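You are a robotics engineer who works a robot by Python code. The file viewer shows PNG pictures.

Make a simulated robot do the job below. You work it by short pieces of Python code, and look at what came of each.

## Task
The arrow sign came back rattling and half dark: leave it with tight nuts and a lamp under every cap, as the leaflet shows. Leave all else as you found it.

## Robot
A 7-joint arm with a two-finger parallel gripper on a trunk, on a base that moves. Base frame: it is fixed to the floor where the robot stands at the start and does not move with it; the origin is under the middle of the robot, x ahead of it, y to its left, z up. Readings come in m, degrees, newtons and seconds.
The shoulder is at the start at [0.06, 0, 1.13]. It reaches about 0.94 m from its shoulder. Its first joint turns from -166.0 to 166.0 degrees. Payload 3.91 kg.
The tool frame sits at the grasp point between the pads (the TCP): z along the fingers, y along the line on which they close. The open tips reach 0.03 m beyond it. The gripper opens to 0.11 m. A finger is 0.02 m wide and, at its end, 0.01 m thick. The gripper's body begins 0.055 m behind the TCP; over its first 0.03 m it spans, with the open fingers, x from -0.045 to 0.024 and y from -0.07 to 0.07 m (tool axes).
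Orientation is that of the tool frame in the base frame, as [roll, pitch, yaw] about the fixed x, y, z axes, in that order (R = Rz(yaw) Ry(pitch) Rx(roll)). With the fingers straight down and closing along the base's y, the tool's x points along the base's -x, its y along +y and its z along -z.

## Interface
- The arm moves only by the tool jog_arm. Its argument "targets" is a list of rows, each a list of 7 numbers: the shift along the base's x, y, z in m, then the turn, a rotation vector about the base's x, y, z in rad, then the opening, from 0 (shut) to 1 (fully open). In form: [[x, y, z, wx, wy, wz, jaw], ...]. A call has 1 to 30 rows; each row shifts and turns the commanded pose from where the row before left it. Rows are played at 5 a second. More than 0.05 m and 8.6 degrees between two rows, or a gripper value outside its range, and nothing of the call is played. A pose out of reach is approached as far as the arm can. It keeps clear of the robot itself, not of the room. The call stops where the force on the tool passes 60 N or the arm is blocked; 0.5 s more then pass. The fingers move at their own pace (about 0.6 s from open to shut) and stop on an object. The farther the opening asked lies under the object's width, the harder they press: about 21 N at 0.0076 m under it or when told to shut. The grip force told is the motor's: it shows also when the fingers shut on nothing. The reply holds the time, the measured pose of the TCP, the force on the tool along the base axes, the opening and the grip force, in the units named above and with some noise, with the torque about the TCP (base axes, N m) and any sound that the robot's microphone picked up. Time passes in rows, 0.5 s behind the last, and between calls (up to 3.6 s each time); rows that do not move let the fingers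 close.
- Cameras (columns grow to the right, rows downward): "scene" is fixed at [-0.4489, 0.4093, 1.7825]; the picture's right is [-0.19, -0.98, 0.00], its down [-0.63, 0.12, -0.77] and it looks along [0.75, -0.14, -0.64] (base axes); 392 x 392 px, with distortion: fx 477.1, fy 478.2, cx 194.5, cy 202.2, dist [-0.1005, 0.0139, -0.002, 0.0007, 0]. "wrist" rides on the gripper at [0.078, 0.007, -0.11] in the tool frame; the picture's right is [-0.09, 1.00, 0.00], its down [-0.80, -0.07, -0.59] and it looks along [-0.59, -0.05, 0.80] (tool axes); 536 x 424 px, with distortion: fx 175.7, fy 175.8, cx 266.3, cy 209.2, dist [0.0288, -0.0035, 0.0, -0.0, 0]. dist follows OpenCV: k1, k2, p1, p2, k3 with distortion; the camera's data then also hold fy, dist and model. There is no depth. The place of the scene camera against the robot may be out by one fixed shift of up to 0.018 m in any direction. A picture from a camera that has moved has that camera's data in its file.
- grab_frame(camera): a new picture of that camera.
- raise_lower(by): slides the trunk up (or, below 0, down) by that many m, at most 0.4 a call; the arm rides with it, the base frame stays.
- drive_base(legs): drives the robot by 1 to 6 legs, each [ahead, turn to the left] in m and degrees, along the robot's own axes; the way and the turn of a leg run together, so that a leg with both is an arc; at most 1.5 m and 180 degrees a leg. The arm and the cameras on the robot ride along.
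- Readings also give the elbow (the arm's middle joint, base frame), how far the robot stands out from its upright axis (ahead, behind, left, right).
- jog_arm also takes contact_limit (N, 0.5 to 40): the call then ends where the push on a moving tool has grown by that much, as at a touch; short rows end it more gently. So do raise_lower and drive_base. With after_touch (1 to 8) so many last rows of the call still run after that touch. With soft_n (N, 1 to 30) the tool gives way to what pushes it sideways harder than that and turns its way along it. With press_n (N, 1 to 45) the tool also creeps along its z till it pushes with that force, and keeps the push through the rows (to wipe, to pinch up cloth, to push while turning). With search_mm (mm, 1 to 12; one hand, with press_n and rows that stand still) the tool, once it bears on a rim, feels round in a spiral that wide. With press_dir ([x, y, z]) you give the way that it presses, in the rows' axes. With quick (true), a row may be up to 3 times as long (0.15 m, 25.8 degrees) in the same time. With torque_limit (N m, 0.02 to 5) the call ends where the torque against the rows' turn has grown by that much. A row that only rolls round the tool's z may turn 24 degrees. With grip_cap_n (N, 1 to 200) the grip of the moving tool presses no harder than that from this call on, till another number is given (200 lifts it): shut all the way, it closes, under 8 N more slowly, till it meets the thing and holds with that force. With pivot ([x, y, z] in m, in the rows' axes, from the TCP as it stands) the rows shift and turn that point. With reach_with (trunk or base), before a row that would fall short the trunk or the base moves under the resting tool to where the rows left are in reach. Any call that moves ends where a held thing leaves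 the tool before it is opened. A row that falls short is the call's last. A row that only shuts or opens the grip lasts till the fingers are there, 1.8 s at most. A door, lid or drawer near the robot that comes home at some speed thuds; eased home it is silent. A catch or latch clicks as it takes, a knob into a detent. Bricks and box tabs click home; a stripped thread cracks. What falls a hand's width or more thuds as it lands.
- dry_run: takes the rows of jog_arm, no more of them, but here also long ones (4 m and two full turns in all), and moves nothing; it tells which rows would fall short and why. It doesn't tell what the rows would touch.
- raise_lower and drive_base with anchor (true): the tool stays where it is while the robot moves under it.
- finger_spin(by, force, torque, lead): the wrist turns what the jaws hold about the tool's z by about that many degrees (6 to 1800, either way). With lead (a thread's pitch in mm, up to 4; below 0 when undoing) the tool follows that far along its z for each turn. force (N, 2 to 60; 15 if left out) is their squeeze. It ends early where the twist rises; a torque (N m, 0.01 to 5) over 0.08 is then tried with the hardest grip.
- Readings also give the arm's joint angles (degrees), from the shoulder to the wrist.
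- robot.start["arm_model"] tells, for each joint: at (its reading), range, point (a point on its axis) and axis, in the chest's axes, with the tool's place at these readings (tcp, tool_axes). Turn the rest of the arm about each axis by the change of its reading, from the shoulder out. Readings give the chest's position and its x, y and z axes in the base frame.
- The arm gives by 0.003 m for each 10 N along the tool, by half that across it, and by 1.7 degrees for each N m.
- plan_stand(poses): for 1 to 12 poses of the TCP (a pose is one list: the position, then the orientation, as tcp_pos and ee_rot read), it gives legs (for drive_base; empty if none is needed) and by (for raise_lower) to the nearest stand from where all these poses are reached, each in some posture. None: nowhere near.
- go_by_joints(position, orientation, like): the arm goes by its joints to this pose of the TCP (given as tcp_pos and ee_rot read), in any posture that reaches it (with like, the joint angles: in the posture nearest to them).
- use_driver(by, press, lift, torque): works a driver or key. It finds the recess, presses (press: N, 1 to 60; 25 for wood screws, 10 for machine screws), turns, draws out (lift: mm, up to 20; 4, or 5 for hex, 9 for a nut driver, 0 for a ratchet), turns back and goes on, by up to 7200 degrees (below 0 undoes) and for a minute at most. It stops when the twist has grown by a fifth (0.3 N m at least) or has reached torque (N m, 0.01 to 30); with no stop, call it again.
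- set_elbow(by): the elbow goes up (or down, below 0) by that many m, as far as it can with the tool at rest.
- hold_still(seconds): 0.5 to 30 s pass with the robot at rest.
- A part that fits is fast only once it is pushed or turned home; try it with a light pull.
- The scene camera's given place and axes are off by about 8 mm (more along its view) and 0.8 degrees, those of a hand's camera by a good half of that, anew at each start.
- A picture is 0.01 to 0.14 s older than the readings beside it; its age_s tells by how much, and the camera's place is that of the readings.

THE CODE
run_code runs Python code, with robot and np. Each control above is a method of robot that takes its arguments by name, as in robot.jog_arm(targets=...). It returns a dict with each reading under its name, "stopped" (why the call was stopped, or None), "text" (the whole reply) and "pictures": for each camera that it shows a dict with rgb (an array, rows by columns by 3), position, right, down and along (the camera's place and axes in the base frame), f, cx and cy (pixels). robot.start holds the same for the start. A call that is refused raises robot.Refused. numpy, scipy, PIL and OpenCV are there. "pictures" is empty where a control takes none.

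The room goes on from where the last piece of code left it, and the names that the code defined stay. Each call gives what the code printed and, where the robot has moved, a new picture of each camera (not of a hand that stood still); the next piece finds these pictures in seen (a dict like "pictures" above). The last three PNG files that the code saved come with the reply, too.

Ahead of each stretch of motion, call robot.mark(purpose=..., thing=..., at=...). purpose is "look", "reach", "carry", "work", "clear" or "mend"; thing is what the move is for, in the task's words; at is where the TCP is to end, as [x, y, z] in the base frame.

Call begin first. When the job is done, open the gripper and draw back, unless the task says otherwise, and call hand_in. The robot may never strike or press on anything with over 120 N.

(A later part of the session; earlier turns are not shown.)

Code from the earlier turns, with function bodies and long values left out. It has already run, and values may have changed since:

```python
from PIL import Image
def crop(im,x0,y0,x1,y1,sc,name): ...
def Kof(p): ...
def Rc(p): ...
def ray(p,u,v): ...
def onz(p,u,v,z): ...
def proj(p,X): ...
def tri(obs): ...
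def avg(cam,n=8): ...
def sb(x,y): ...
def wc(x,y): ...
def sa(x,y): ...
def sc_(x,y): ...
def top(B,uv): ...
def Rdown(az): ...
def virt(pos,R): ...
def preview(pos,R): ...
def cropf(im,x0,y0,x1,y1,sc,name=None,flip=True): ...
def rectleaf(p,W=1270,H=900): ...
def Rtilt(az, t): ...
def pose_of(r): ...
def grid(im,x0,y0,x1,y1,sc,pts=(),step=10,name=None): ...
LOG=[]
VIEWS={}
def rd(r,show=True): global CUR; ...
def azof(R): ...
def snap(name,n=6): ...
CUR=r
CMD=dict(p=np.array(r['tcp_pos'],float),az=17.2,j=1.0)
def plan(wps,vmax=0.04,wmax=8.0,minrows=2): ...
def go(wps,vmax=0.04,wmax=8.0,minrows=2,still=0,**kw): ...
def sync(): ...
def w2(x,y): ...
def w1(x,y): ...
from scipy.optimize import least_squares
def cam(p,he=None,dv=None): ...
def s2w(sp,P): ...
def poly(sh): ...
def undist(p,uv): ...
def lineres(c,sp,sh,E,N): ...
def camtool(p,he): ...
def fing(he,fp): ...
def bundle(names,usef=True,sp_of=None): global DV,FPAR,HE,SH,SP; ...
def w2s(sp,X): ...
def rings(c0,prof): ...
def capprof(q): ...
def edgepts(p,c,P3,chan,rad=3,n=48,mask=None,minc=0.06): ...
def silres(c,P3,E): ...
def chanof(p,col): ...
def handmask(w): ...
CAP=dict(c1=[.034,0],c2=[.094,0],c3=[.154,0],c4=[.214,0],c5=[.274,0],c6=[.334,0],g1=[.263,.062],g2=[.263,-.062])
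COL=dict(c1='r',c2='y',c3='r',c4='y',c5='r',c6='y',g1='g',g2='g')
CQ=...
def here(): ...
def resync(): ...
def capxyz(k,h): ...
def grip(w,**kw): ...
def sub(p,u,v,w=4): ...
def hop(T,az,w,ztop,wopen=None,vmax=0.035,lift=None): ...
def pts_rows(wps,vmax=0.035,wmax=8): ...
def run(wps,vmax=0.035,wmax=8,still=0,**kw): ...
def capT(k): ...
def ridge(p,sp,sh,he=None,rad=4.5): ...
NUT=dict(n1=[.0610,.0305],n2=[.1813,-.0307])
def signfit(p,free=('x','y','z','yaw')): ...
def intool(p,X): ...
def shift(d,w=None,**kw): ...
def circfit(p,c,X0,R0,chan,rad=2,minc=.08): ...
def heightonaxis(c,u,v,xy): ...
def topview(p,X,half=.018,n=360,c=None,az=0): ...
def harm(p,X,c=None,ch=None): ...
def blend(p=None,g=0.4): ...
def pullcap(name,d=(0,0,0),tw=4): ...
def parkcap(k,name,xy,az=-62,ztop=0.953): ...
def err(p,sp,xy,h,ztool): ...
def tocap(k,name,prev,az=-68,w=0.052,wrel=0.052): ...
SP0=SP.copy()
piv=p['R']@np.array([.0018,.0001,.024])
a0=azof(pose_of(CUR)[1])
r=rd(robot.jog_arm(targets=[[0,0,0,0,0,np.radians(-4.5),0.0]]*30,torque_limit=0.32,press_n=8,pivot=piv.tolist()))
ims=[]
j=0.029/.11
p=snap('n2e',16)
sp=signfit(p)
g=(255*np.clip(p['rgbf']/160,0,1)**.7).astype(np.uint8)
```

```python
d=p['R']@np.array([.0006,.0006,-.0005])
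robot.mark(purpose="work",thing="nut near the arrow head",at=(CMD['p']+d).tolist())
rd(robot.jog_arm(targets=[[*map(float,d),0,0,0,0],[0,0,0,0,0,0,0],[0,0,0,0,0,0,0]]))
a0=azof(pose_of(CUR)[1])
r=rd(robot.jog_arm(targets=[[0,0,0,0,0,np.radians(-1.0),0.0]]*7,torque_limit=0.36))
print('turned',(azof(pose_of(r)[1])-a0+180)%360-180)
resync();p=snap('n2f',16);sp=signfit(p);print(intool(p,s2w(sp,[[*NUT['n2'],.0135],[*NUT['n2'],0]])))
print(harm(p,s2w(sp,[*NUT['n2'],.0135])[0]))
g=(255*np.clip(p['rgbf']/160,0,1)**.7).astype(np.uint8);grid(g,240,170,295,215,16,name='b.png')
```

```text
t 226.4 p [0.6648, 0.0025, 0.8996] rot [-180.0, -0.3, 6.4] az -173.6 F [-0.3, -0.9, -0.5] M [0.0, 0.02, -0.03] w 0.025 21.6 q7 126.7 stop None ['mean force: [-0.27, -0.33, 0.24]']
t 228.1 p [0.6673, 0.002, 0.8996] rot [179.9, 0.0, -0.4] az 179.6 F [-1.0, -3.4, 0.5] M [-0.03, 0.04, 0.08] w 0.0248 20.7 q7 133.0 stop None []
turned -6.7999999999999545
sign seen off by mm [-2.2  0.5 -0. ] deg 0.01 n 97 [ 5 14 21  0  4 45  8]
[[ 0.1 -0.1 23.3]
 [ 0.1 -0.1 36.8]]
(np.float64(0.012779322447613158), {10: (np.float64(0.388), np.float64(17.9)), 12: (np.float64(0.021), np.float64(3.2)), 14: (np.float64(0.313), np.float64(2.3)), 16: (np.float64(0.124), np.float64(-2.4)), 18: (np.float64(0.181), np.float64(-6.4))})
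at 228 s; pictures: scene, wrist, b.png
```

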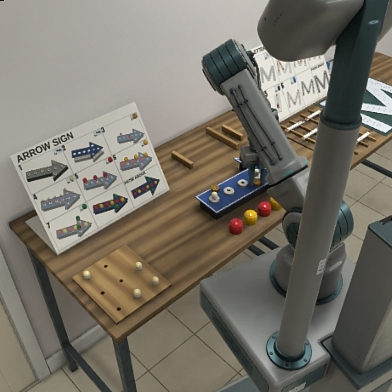

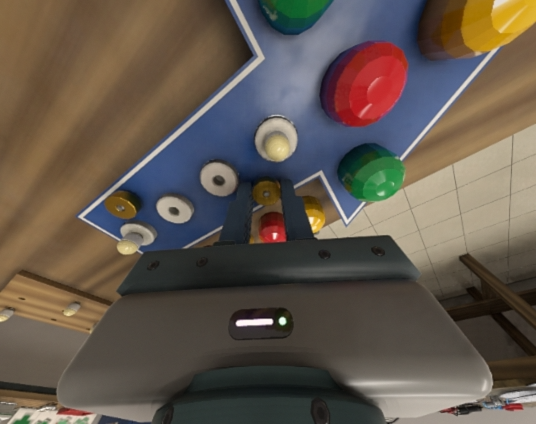

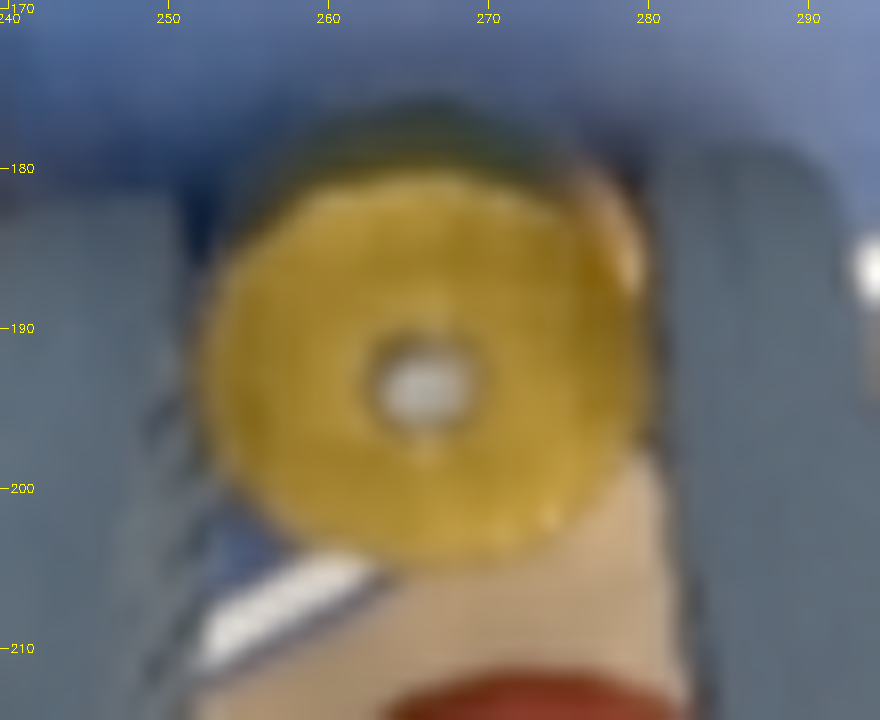

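```python
a0=azof(pose_of(CUR)[1])
r=rd(robot.jog_arm(targets=[[0,0,0,0,0,np.radians(-1.5),0.0]]*20,torque_limit=0.25))
print('turned',(azof(pose_of(r)[1])-a0+180)%360-180)
resync();p=snap('n2g',16);sp=signfit(p);print(intool(p,s2w(sp,[[*NUT['n2'],.0135],[*NUT['n2'],0]])))
ims=[]
for k in('n2d','n2e','n2f','n2g'):
    q=VIEWS[k];spk=signfit(q);X=s2w(spk,[*NUT['n2'],.0135])[0]
    t=topview(q,X,half=.016);ims.append((255*(t/t.max())**.6).astype(np.uint8))
Image.fromarray(np.hstack(ims)).save('a.png')
```

```text
t 233.0 p [0.6662, 0.0029, 0.8992] rot [-179.9, -0.2, -23.6] az 156.4 F [-0.1, 0.2, 0.1] M [0.0, 0.03, 0.0] w 0.0234 20.9 q7 153.1 stop stopped in row 17: the torque grew by the amount asked; the commanded pose is now the measured one ['stopped in row 17: the torque grew by the amount asked; the commanded pose is now the measured one']
turned -23.200000000000017
sign seen off by mm [-1.1  1.8  0.1] deg -0.02 n 89 [11 14 15  0 10 39  0]
[[-0.5 -0.2 24. ]
 [-0.5 -0.1 37.5]]
sign seen off by mm [-1.2  0.4 -0.9] deg -0.06 n 94 [ 7 14 20  0  4 45  4]
sign seen off by mm [-1.6  1.1  1. ] deg 0.01 n 107 [14 14 20  0  3 45 11]
sign seen off by mm [-2.2  0.5 -0. ] deg 0.01 n 97 [ 5 14 21  0  4 45  8]
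sign seen off by mm [-1.1  1.8  0.1] deg -0.02 n 89 [11 14 15  0 10 39  0]
at 233 s; pictures: scene, wrist, a.png
```

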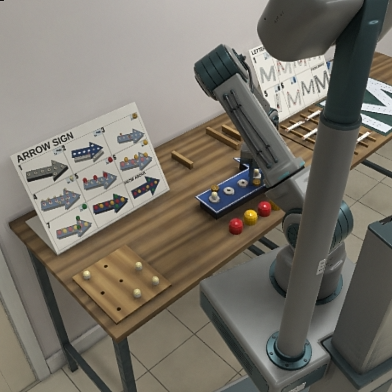

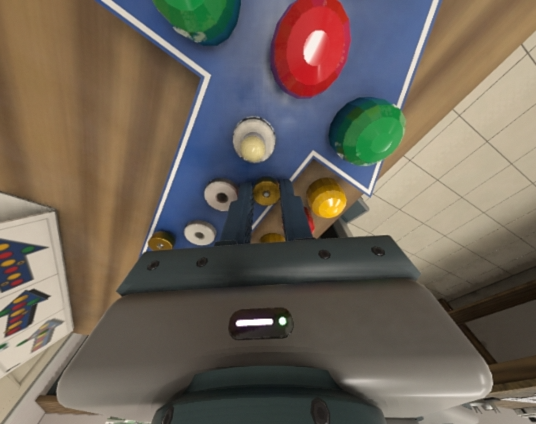

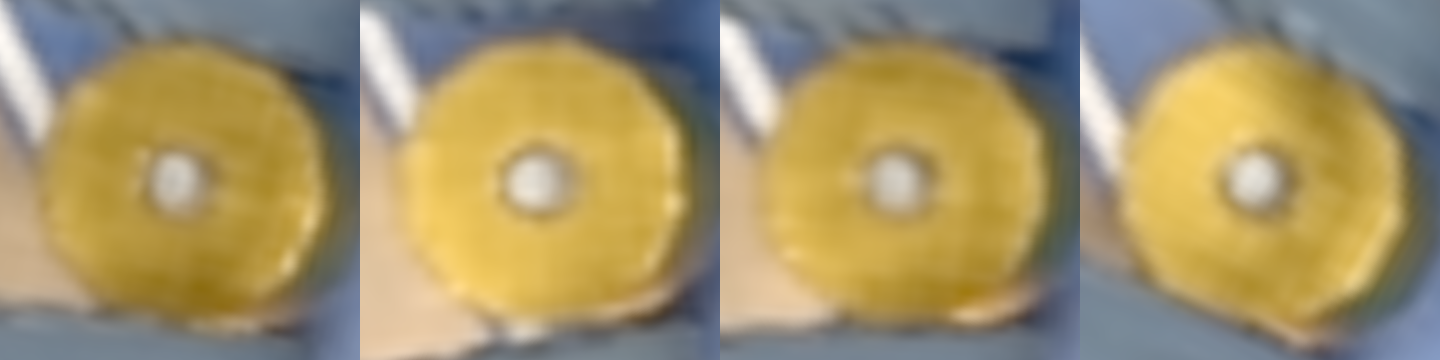

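```python
SP=sp.copy();SP[2]=SP0[2];print(CMD)
for i,k in enumerate(['c1','c2','c3','c4','c5','c6']): CAP[k]=np.array([.0312+.0600*i,0])
CAP['g1']=np.array([.2612,.062]);CAP['g2']=np.array([.2612,-.062])
ZG=0.9115
p,sp=tocap('g2',"near green cap","nut near the arrow head",az=-188,wrel=0.030)
```

```text
{'p': array([0.66723762, 0.00268406, 0.90139233]), 'az': np.float64(-203.62455234837873), 'j': 0.0}
t 233.9 p [0.6663, 0.0031, 0.899] rot [-179.9, -0.2, -23.6] az 156.4 F [-0.6, 0.1, 0.0] M [-0.02, 0.01, 0.02] w 0.0304 0.0 q7 153.1 stop None ['mean force: [-0.06, -0.13, 0.1]']
t 235.9 p [0.6769, -0.0834, 0.9083] rot [-179.7, -0.2, -7.9] az 172.1 F [-0.6, -0.1, 0.1] M [0.02, -0.01, -0.03] w 0.0524 0.1 q7 132.9 stop None []
sign seen off by mm [-1.5 -1.1  0.2] deg 0.04 n 109 [ 2  9 34  0 11 44  9]
[[-0.4  0.4 45.4]]
at 236 s; pictures: scene, wrist, a.png
```

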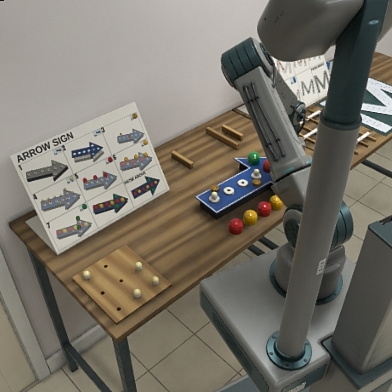

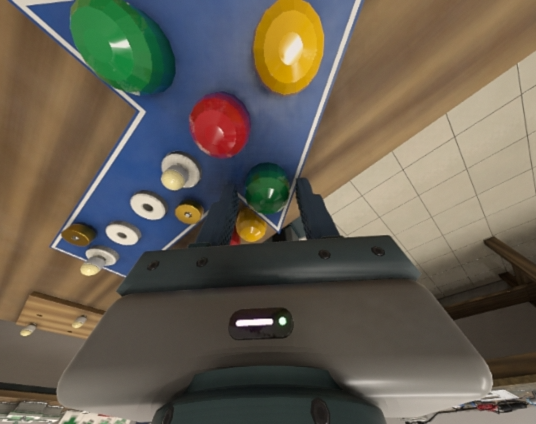

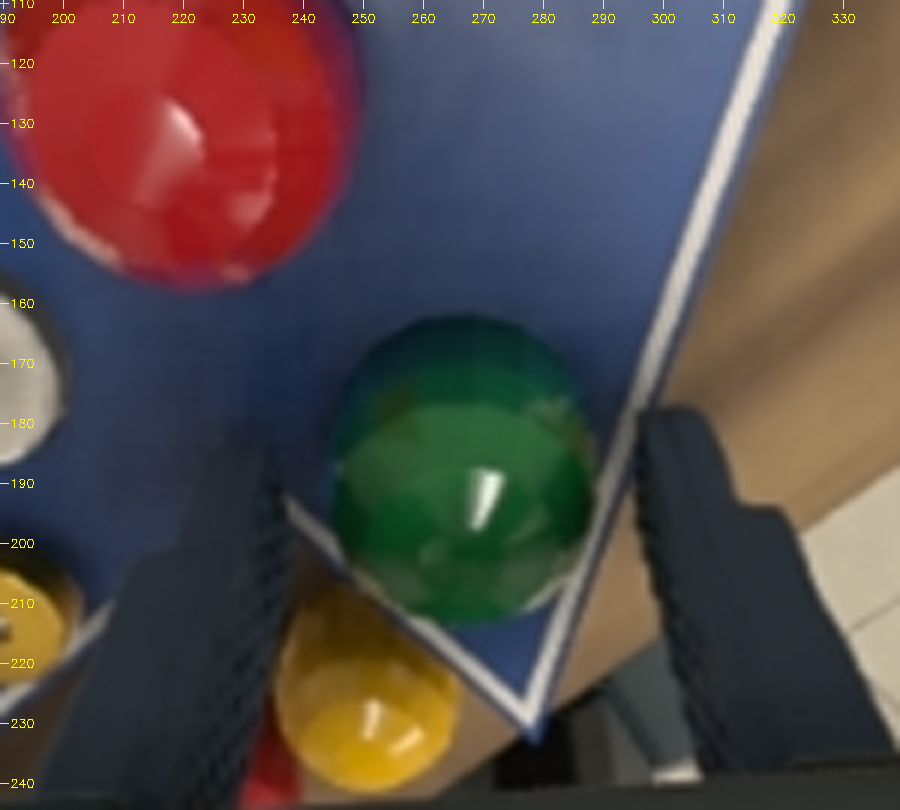

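```python
def capfit(p,k,X0,zfix=True,rad=3,closed=False):
    """place of a cap's foot in the base frame from its outline"""
    c=cam(p);x=np.array(X0,float);ch=chanof(p,COL[k])
    for it in range(3):
        E=edgepts(p,c,rings(x,capprof(CQ)),ch,rad=rad if it==0 else 2,minc=.03,mask=None if closed else handmask(p['w']))
        o=least_squares(lambda y:np.r_[silres(c,rings(y,capprof(CQ)),E)/.3,(y[2]-X0[2])/(1e-5 if zfix else .003)],x,loss='soft_l1',x_scale=.001);x=o.x
    return x,E
x,E=capfit(p,'g2',s2w(sp,CAP['g2'])[0]);print(w2s(sp,x),len(E))
for v,k in(('W4','c1'),('W9','c2'),('c3a','c3'),('c4a','c4')):
    q=VIEWS[v];SPs=SP;SP=SP0;spk=signfit(q);SP=SPs;x,E=capfit(q,k,s2w(spk,CAP[k])[0]);print(k,(w2s(spk,x)[0,:2]-CAP[k]).round(4),len(E))
SP[:2]=(SP[:2]+2*sp[:2])/3
def peek(k,name):
    global p,sp
    r=pullcap(name,err(p,sp,CAP[k],0,.047))
    if r['stopped'] or 'pop' not in r['text']: return
    robot.mark(purpose="carry",thing=name,at=(CMD['p']+[0,0,.04]).tolist())
    shift([0,0,.04])
    p=snap(k+'up');blend(p);sp=signfit(p)
    g=(255*np.clip(p['rgbf']/220,0,1)**.7).astype(np.uint8);grid(g,220,115,320,225,9,name='a.png')
peek('g2',"near green cap")
```

```text
[[ 2.62251391e-01 -6.19023001e-02  2.23265139e-07]] 43
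sign seen off by mm [ 0.3  0.3 -0.1] deg 0.09 n 29 [ 5  0  0  0  0  6 18]
c1 [-0.0003  0.0001] 44
sign seen off by mm [-1.   0.1 -0. ] deg -0.03 n 52 [19  0  0  0  0 15 18]
c2 [-0.0004 -0.0001] 45
sign seen off by mm [ 0.4  0.1 -0. ] deg 0.09 n 117 [31  0  0 14 14 42 16]
c3 [-0.0002  0.0004] 47
sign seen off by mm [ 0.4 -0.6 -0.1] deg -0.01 n 72 [19  6  3  9 11 24  0]
c4 [-0.0005  0.0001] 44
t 238.0 p [0.6756, -0.0848, 0.9196] rot [-179.8, -0.3, 4.2] az -175.8 F [-0.4, 0.6, -0.4] M [-0.01, -0.01, 0.03] w 0.0409 21.2 q7 123.1 stop None ['heard: pop']
t 238.9 p [0.6757, -0.0854, 0.959] rot [-179.8, -0.3, 4.2] az -175.8 F [0.7, -0.6, 0.2] M [-0.01, 0.01, -0.03] w 0.0409 21.0 q7 125.4 stop None []
sign seen off by mm [ 0.8 -1.  -0.5] deg 0.12 n 149 [43  4 31  4  9 45 13]
at 239 s; pictures: scene, wrist, a.png
```

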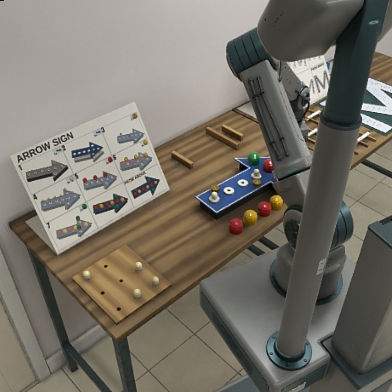

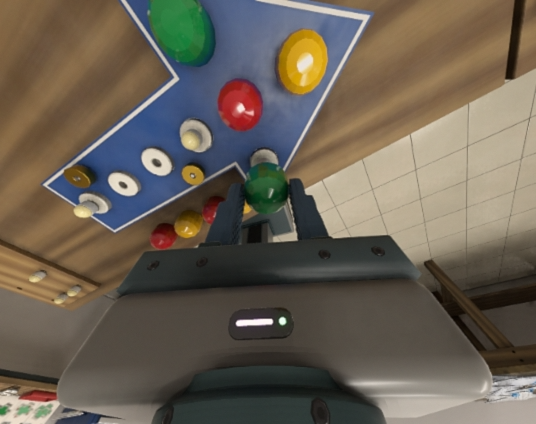

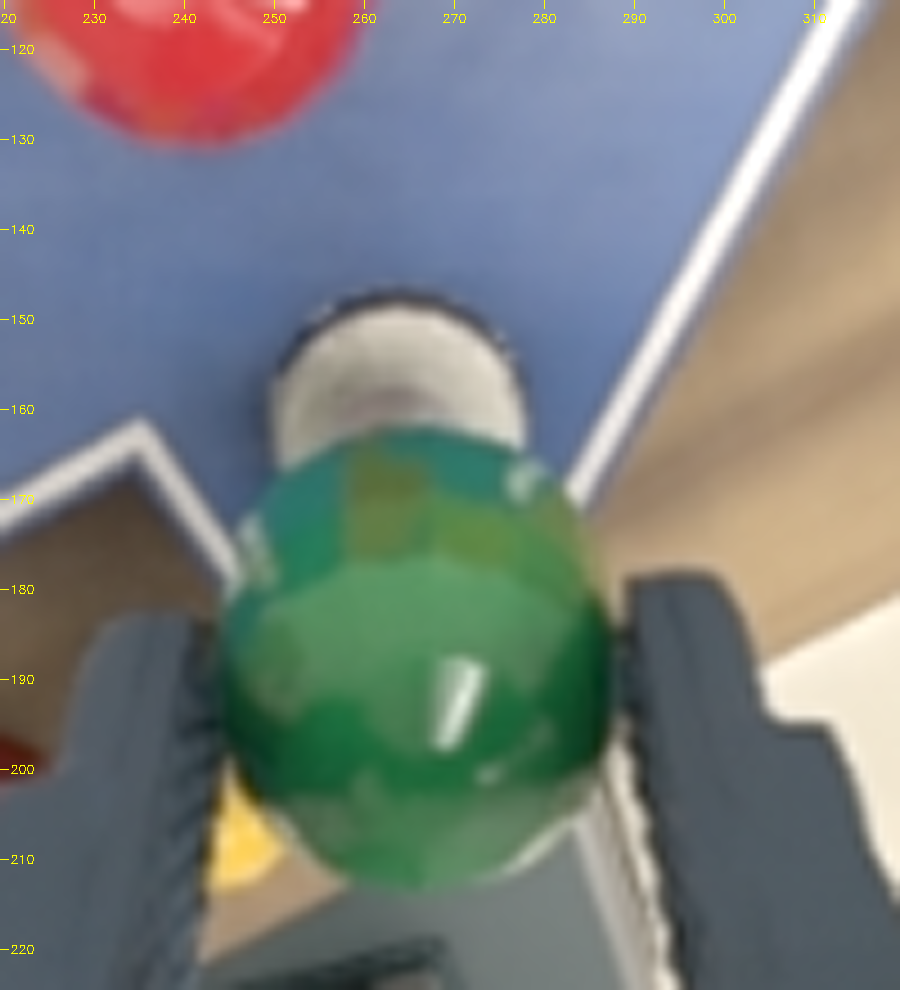

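```python
CAP['g1']=np.array([.2618,.062]);CAP['g2']=np.array([.2618,-.062])
c=cam(p)
a=grid(p['rgb'],243,142,285,172,16)
b=grid(p['rgb'],243,142,285,172,16,proj(c,rings(s2w(sp,CAP['g2'])[0],[(.0168,.006),(.0085,.009),(.005,.006)])[::2]))
cc_=grid(p['rgb'],174,114,216,144,16)
d_=grid(p['rgb'],136,143,178,173,16)
Image.fromarray(np.vstack([np.hstack([a,b]),np.hstack([cc_,d_])])).save('a.png')
```

```text
at 239 s; pictures: a.png
```

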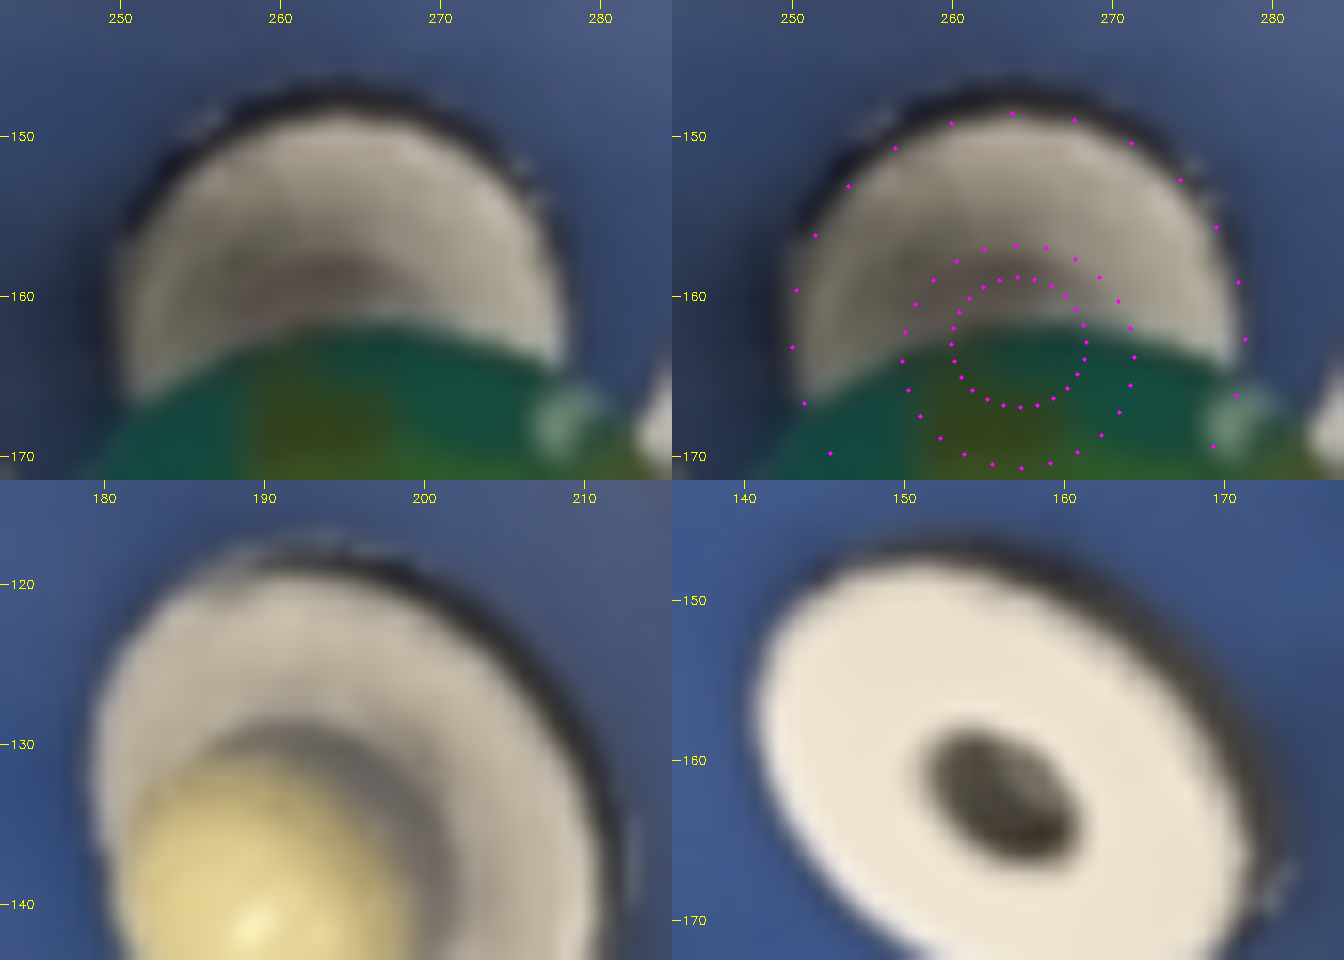

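```python
def inhand(p,k,z=.047):
    x,E=capfit(p,k,p['t']+p['R']@[0,0,z],closed=True);v=(x-p['t'])@p['R'];print('cap in hand mm',(v*1e3).round(1),len(E));return v
v=inhand(p,'g2')
d=s2w(sp,CAP['g2'])[0]-(p['t']+p['R']@v);print(d)
robot.mark(purpose="carry",thing="near green cap",at=(CMD['p']+d).tolist())
p0=CMD['p'].copy()
run([(p0+[d[0],d[1],-.018],None,None),(p0+d+[0,0,.010],None,None)])
p=snap('g2low');blend(p);sp=signfit(p);v=inhand(p,'g2')
d=s2w(sp,CAP['g2'])[0]-(p['t']+p['R']@v);print(d)
```

```text
cap in hand mm [-0.6  0.7 47. ] 25
[ 0.00216218  0.00254433 -0.04929336]
t 239.7 p [0.6784, -0.0812, 0.9196] rot [-179.8, -0.2, 4.2] az -175.8 F [-0.6, 0.4, 0.6] M [0.03, 0.0, 0.0] w 0.0409 21.4 q7 123.6 stop None []
sign seen off by mm [ 0.9 -0.6 -0. ] deg 0.05 n 139 [40  5 28  0  8 45 13]
cap in hand mm [-0.   0.2 47. ] 33
[-0.00237623 -0.00206297 -0.00965081]
at 240 s; pictures: scene, wrist
```

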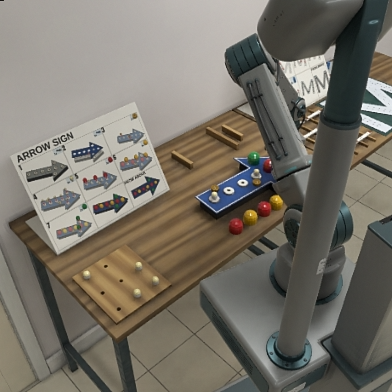

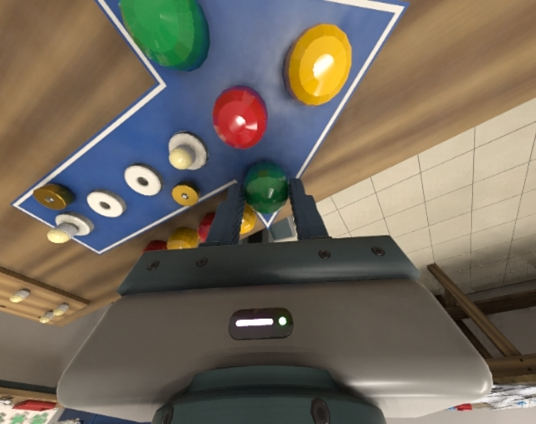

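```python
shift([d[0]*.85,d[1]*.85,-.002])
p=snap('g2low2');blend(p);sp=signfit(p);v=inhand(p,'g2')
d=s2w(sp,CAP['g2'])[0]-(p['t']+p['R']@v);print(d)
```

```text
t 240.2 p [0.6763, -0.0841, 0.9183] rot [-179.7, -0.3, 4.2] az -175.8 F [0.3, 0.4, 0.3] M [0.04, -0.01, -0.04] w 0.0409 21.0 q7 123.1 stop None []
sign seen off by mm [ 0.8 -1.1 -0. ] deg 0.0 n 140 [41  5 28  0  8 45 13]
cap in hand mm [ 0.1  0.2 47. ] 29
[ 9.19788628e-06  3.71024821e-05 -8.84826514e-03]
at 240 s; pictures: scene, wrist
```

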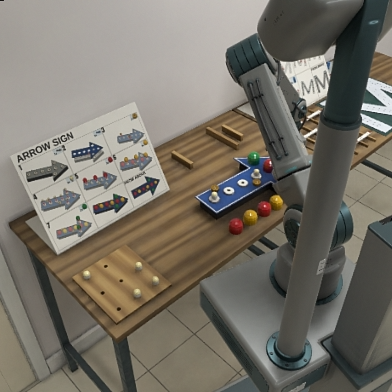

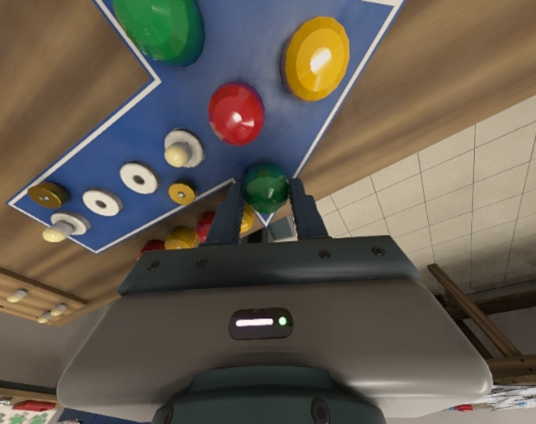

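```python
robot.mark(purpose="work",thing="near green cap",at=(CMD['p']+d).tolist())
r=rd(robot.jog_arm(targets=[[0,0,-0.003,0,0,0,CMD['j']]]*2+[[0,0,-0.0015,0,0,0,CMD['j']]]*7,contact_limit=15))
p=snap('g2press');sp=signfit(p);v=inhand(p,'g2');print(s2w(sp,CAP['g2'])[0]-(p['t']+p['R']@v),intool(p,s2w(sp,CAP['g2'])))
grid(p['rgb'],220,145,320,225,9,name='a.png')
```

```text
t 242.2 p [0.6768, -0.083, 0.9081] rot [-180.0, -0.6, 4.0] az -176.0 F [1.4, 0.4, 13.9] M [0.01, 0.0, -0.09] w 0.0409 20.9 q7 122.2 stop None ['heard: snap']
sign seen off by mm [ 0.3 -1.2  0.6] deg 0.04 n 138 [41  8 30  0  7 40 12]
cap in hand mm [-0.3  0.8 47. ] 38
[0.00024213 0.00020415 0.00119671] [[-0.   0.6 45.8]]
at 242 s; pictures: scene, wrist, a.png
```

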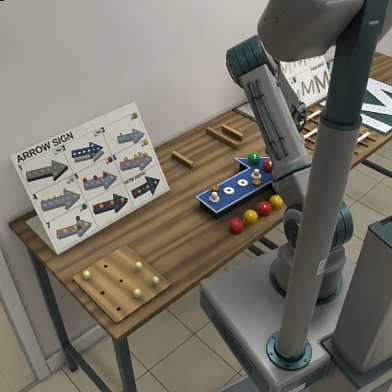

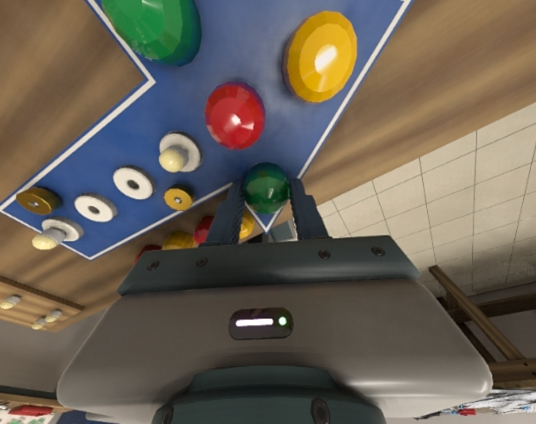

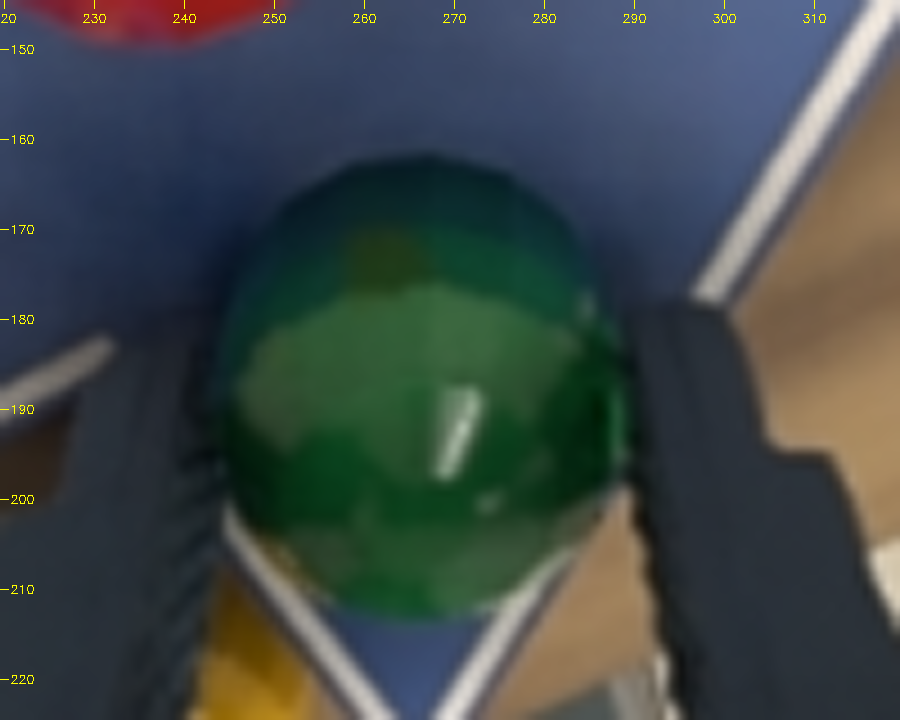

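```python
CMD['p'][2]-=0.0165
def release(name,w,up=0.005):
    robot.mark(purpose="clear",thing=name,at=(CMD['p']+[0,0,.04]).tolist())
    j=w/.11
    r=rd(robot.jog_arm(targets=[[0,0,up,0,0,0,j],[0,0,0,0,0,0,j]]));CMD['j']=j;CMD['p'][2]+=up
    t,M=here();CMD['p']=(np.array(r['tcp_pos'])+t)/2*.7+CMD['p']*.3
    return r
def tocap(k,name,az,w=0.052):
    T=capT(k)
    robot.mark(purpose="reach",thing=name,at=T.tolist())
    wp=hop(T,az,w,0.945);wp.insert(-1,(T+[0,0,.008],None,None));run(wp)
    p=snap(k+'a');blend(p);sp=signfit(p);print(intool(p,s2w(sp,[[*CAP[k],0]])))
    x,E=capfit(p,k,s2w(sp,CAP[k])[0]);print('cap seen at',w2s(sp,x).round(4),len(E))
    grid(p['rgb'],190,110,340,245,6,name='a.png');return p,sp
SP[:2]=sp[:2]+[.0002,.0002];SP[3]=sp[3]
release("near green cap",0.052)
p,sp=tocap('c6',"yellow cap at the tip",-186)
```

```text
t 242.9 p [0.678, -0.0832, 0.9067] rot [-179.9, 0.0, 3.9] az -176.1 F [0.1, 0.4, -0.3] M [0.0, -0.01, -0.02] w 0.0518 0.0 q7 122.6 stop None []
t 244.7 p [0.762, -0.1165, 0.9119] rot [-180.0, -0.1, -5.8] az 174.2 F [0.8, 0.3, -0.1] M [-0.01, -0.01, -0.05] w 0.0518 0.1 q7 138.9 stop None []
sign seen off by mm [-0.4  1.   0.4] deg 0.04 n 114 [ 0  0 17 39  7 45  6]
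[[ 1.4 -0.6 49. ]]
cap seen at [[0.3318 0.0005 0.    ]] 48
at 245 s; pictures: scene, wrist, a.png
```

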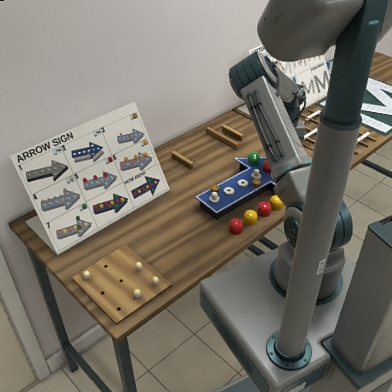

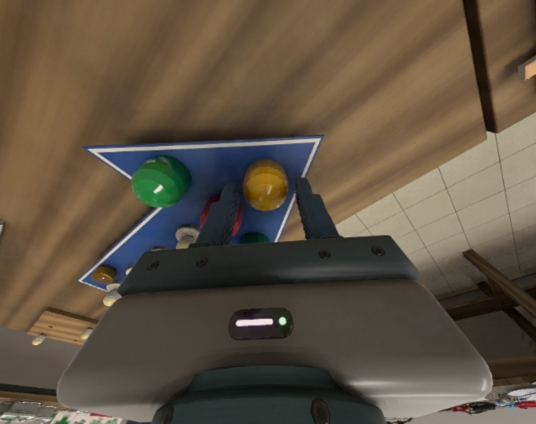

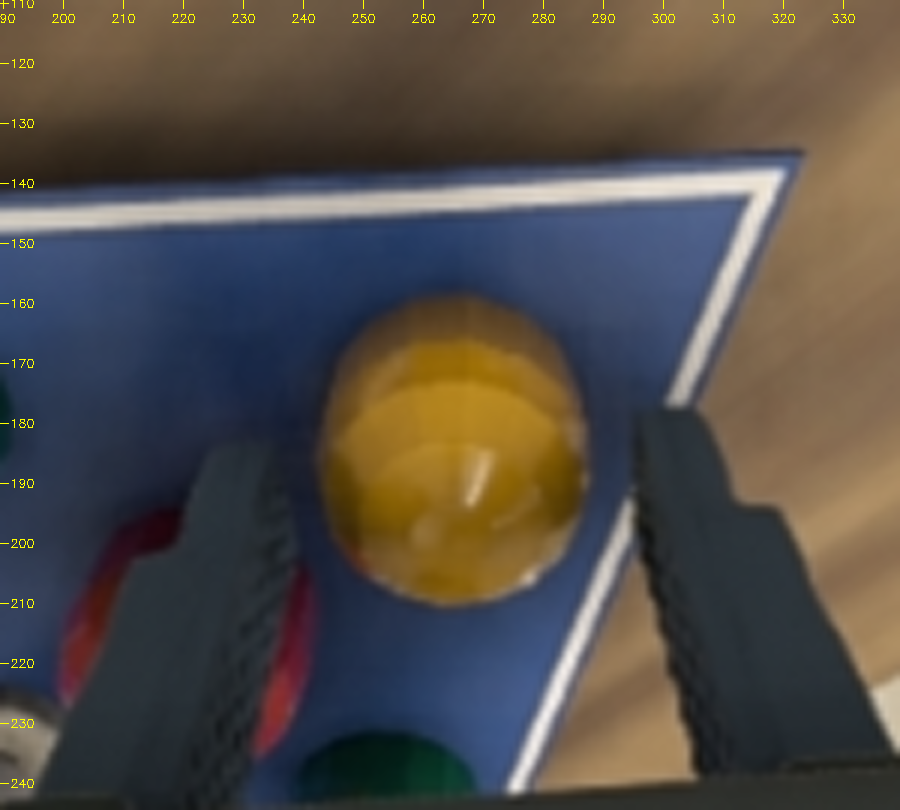

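```python
CAP['c6']=np.array([.3315,0])
def peek(k,name):
    global p,sp
    r=pullcap(name,err(p,sp,CAP[k],0,.047))
    if r['stopped'] or 'pop' not in r['text']: return
    robot.mark(purpose="carry",thing=name,at=(CMD['p']+[0,0,.044]).tolist())
    shift([0,0,.044])
    p=snap(k+'up');blend(p);sp=signfit(p)
    a=grid(p['rgb'],240,138,290,178,14);b=grid(p['rgb'],240,138,290,178,14,proj(cam(p),rings(s2w(sp,CAP[k])[0],[(.0168,.006),(.0085,.009),(.005,.006)])[::2]))
    Image.fromarray(np.hstack([a,b])).save('a.png')
peek('c6',"yellow cap at the tip")
```

```text
t 246.6 p [0.7659, -0.1166, 0.9168] rot [-179.8, -0.2, 6.2] az -173.8 F [0.5, 1.1, 1.3] M [-0.03, -0.01, 0.0] w 0.0411 20.5 q7 128.7 stop None ['heard: pop']
t 247.4 p [0.7663, -0.1147, 0.9613] rot [-179.7, -0.1, 6.1] az -173.9 F [0.1, -0.5, 0.0] M [-0.01, 0.02, 0.01] w 0.0411 21.0 q7 129.6 stop None []
sign seen off by mm [0.1 1.1 0.4] deg 0.05 n 135 [11  0 19 39  9 45 12]
at 247 s; pictures: scene, wrist, a.png
```

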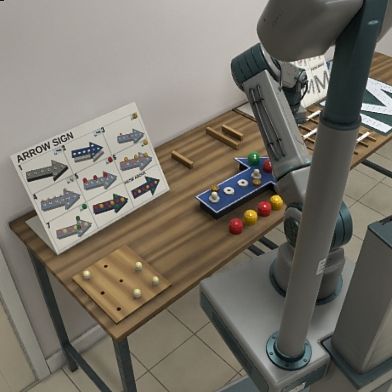

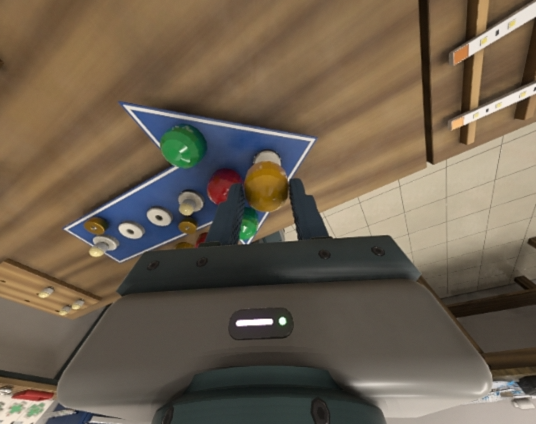

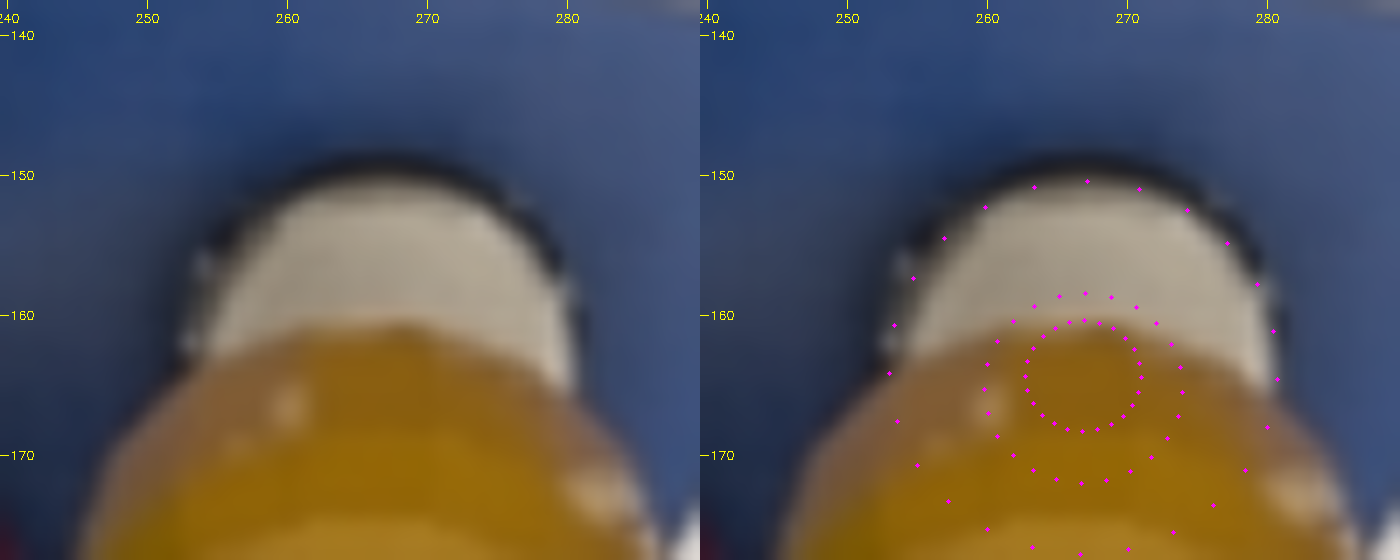

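```python
p=parkcap('c6',"yellow cap at the tip",(.345,.092),az=-176)
grid(p['rgb'],190,150,340,260,6,name='a.png')
```

```text
t 249.3 p [0.8515, -0.0851, 0.8694] rot [-179.8, -0.1, 4.5] az -175.5 F [-0.1, 0.5, -0.2] M [0.03, -0.01, -0.06] w 0.0411 20.9 q7 142.8 stop None []
t 250.3 p [0.8514, -0.0849, 0.8678] rot [-179.8, -0.1, 4.5] az -175.5 F [0.2, 0.7, 0.6] M [-0.03, 0.03, 0.0] w 0.0411 21.0 q7 142.8 stop stopped in row 3: the force on the tool changed by as much as was asked; the commanded pose now lies on the row's line, as far along as the tool got ["stopped in row 3: the force on the tool changed by as much as was asked; the commanded pose now lies on the row's line, as far along as the tool got"]
at 250 s; pictures: scene, wrist, a.png
```

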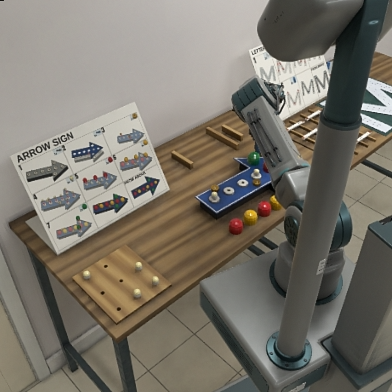

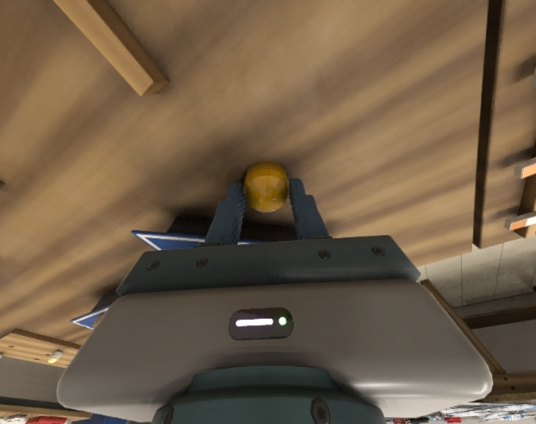

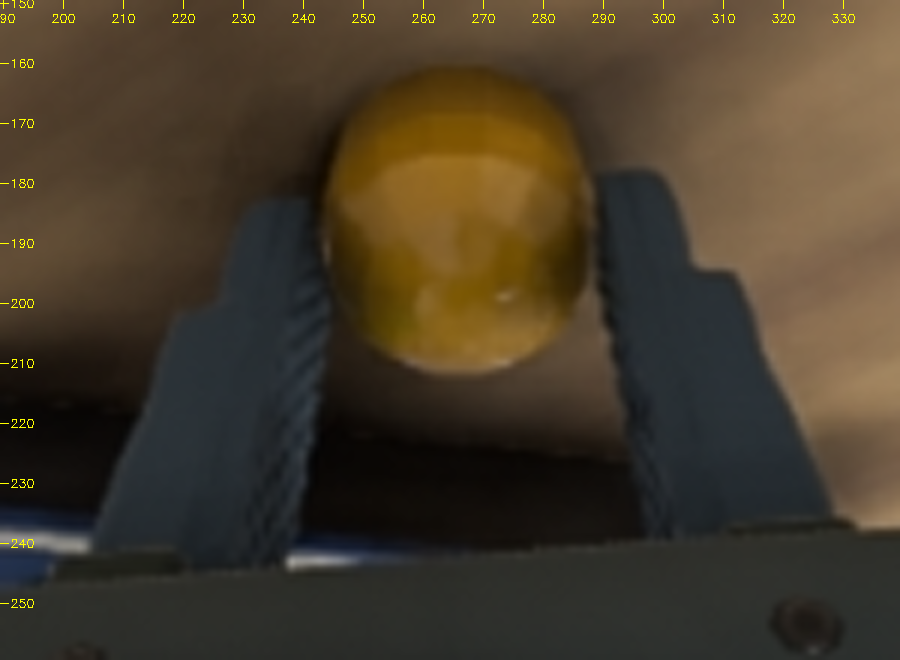

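```python
release("yellow cap at the tip",0.052,up=0)
p,sp=tocap('g1',"far green cap",-170)
```

```text
t 251.0 p [0.8515, -0.0849, 0.8676] rot [-179.8, 0.0, 4.5] az -175.5 F [-0.3, 0.2, -1.1] M [0.02, -0.02, -0.02] w 0.0517 0.1 q7 142.8 stop None ['mean force: [-0.37, -0.11, -0.02]']
t 253.2 p [0.7855, -0.0269, 0.9107] rot [-179.8, -0.1, 10.1] az -169.9 F [0.2, -0.5, 0.3] M [0.02, -0.03, 0.01] w 0.0517 0.1 q7 134.5 stop None []
sign seen off by mm [ 0.6  0.6 -0.5] deg -0.05 n 92 [ 0  0 12 39  9 28  4]
[[ 0.6 -0.4 48.3]]
cap seen at [[0.2616 0.0624 0.    ]] 44
at 253 s; pictures: scene, wrist, a.png
```

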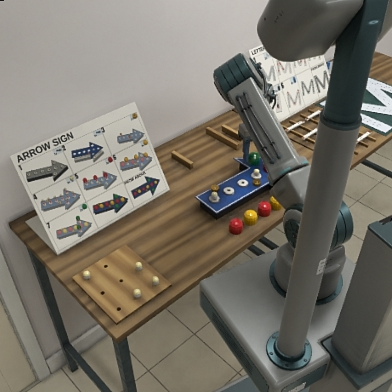

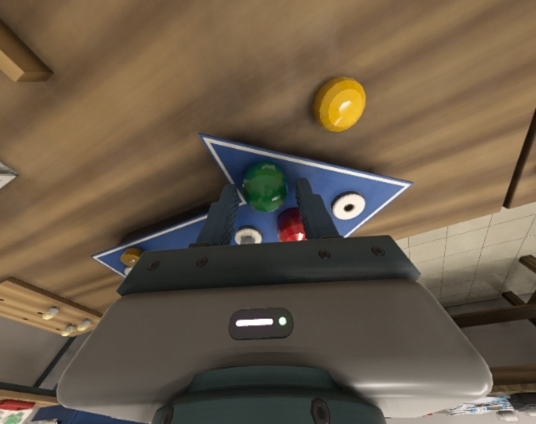

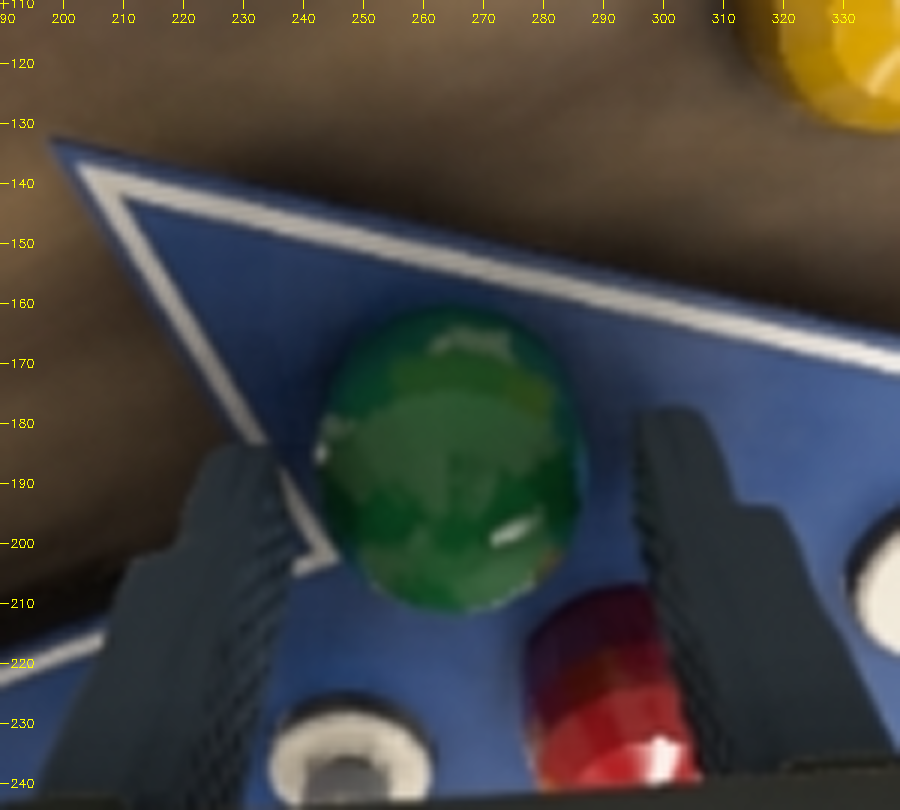

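```python
peek('g1',"far green cap")
```

```text
t 255.3 p [0.7878, -0.0257, 0.9169] rot [179.9, -0.1, 22.2] az -157.8 F [0.1, -0.1, 0.1] M [0.01, 0.04, -0.01] w 0.0399 20.7 q7 124.4 stop None ['heard: pop']
t 256.2 p [0.785, -0.0247, 0.9619] rot [179.9, -0.1, 22.1] az -157.9 F [0.5, 0.1, 1.1] M [0.01, -0.03, -0.03] w 0.0399 21.1 q7 125.8 stop None []
sign seen off by mm [ 0.2  1.8 -0.6] deg -0.12 n 140 [16  4  9 39 14 45 13]
at 256 s; pictures: scene, wrist, a.png
```

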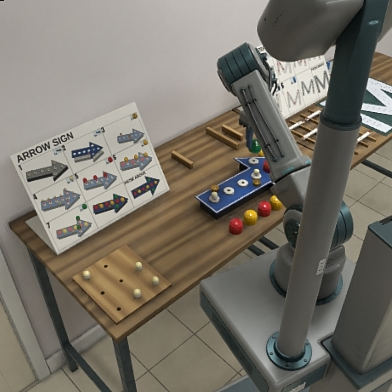

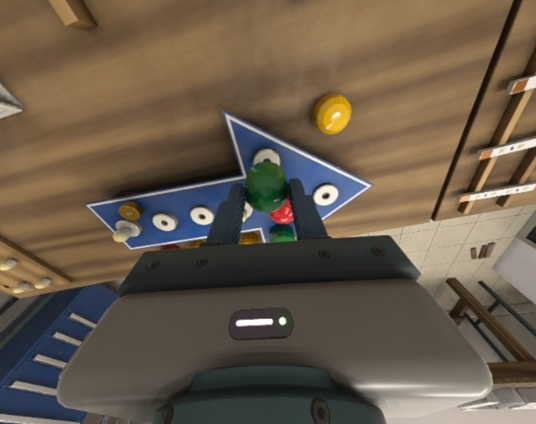

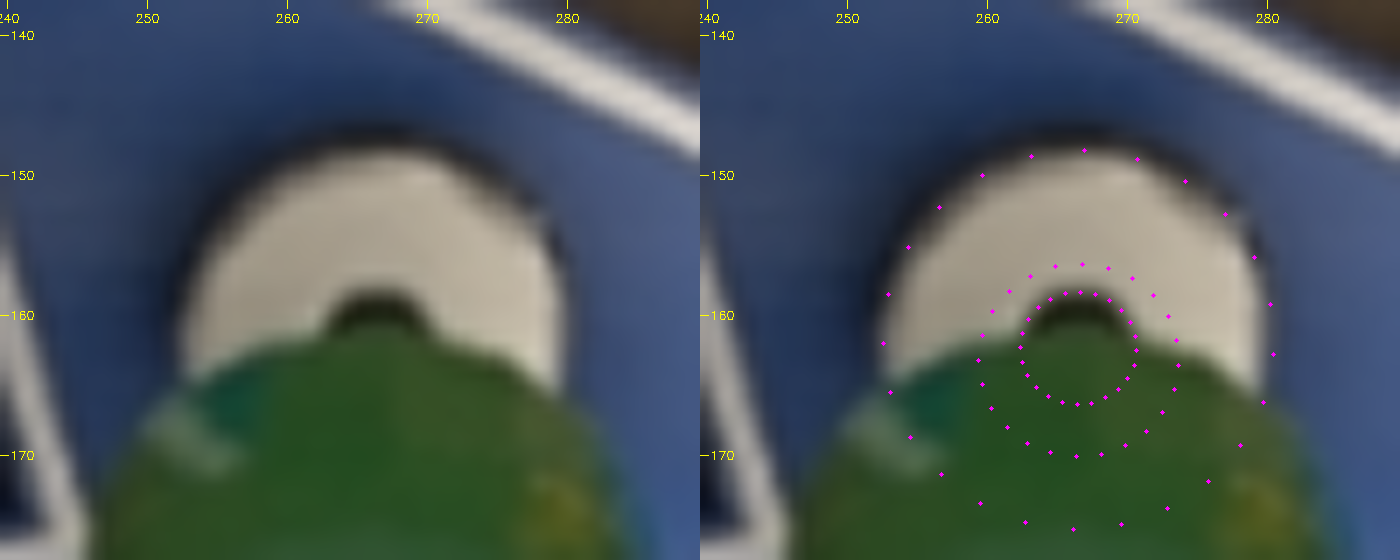

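```python
SP[:2]+=[.0002,.001]
p=parkcap('g1',"far green cap",(.165,.112),az=-158)
release("far green cap",0.052,up=0)
p,sp=tocap('c5',"red cap in the arrow head",-158)
```

```text
t 258.1 p [0.7821, 0.0817, 0.8703] rot [179.9, -0.1, 22.1] az -157.9 F [-0.9, 0.8, -1.0] M [0.0, 0.01, 0.02] w 0.0399 20.8 q7 132.7 stop None []
t 259.2 p [0.7832, 0.0836, 0.8683] rot [179.9, -0.1, 22.1] az -157.9 F [0.1, -0.5, 1.3] M [0.02, 0.02, -0.01] w 0.0399 21.3 q7 132.8 stop stopped in row 3: the force on the tool changed by as much as was asked; the commanded pose now lies on the row's line, as far along as the tool got ["stopped in row 3: the force on the tool changed by as much as was asked; the commanded pose now lies on the row's line, as far along as the tool got"]
t 259.9 p [0.7833, 0.0837, 0.8681] rot [179.9, -0.1, 22.1] az -157.9 F [-0.2, 0.0, 1.0] M [0.03, -0.03, 0.01] w 0.0521 0.1 q7 132.8 stop None ['mean force: [0.0, 0.11, 0.27]']
t 262.6 p [0.7374, -0.0614, 0.9102] rot [180.0, -0.1, 22.1] az -157.9 F [0.6, -1.2, -0.2] M [0.02, -0.03, -0.02] w 0.0521 0.1 q7 116.3 stop None []
sign seen off by mm [1.1 0.6 0.4] deg -0.07 n 153 [30  6 15 39 14 40  9]
[[-0.8  0.6 49.2]]
cap seen at [[0.2715 0.0007 0.    ]] 48
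at 263 s; pictures: scene, wrist, a.png
```

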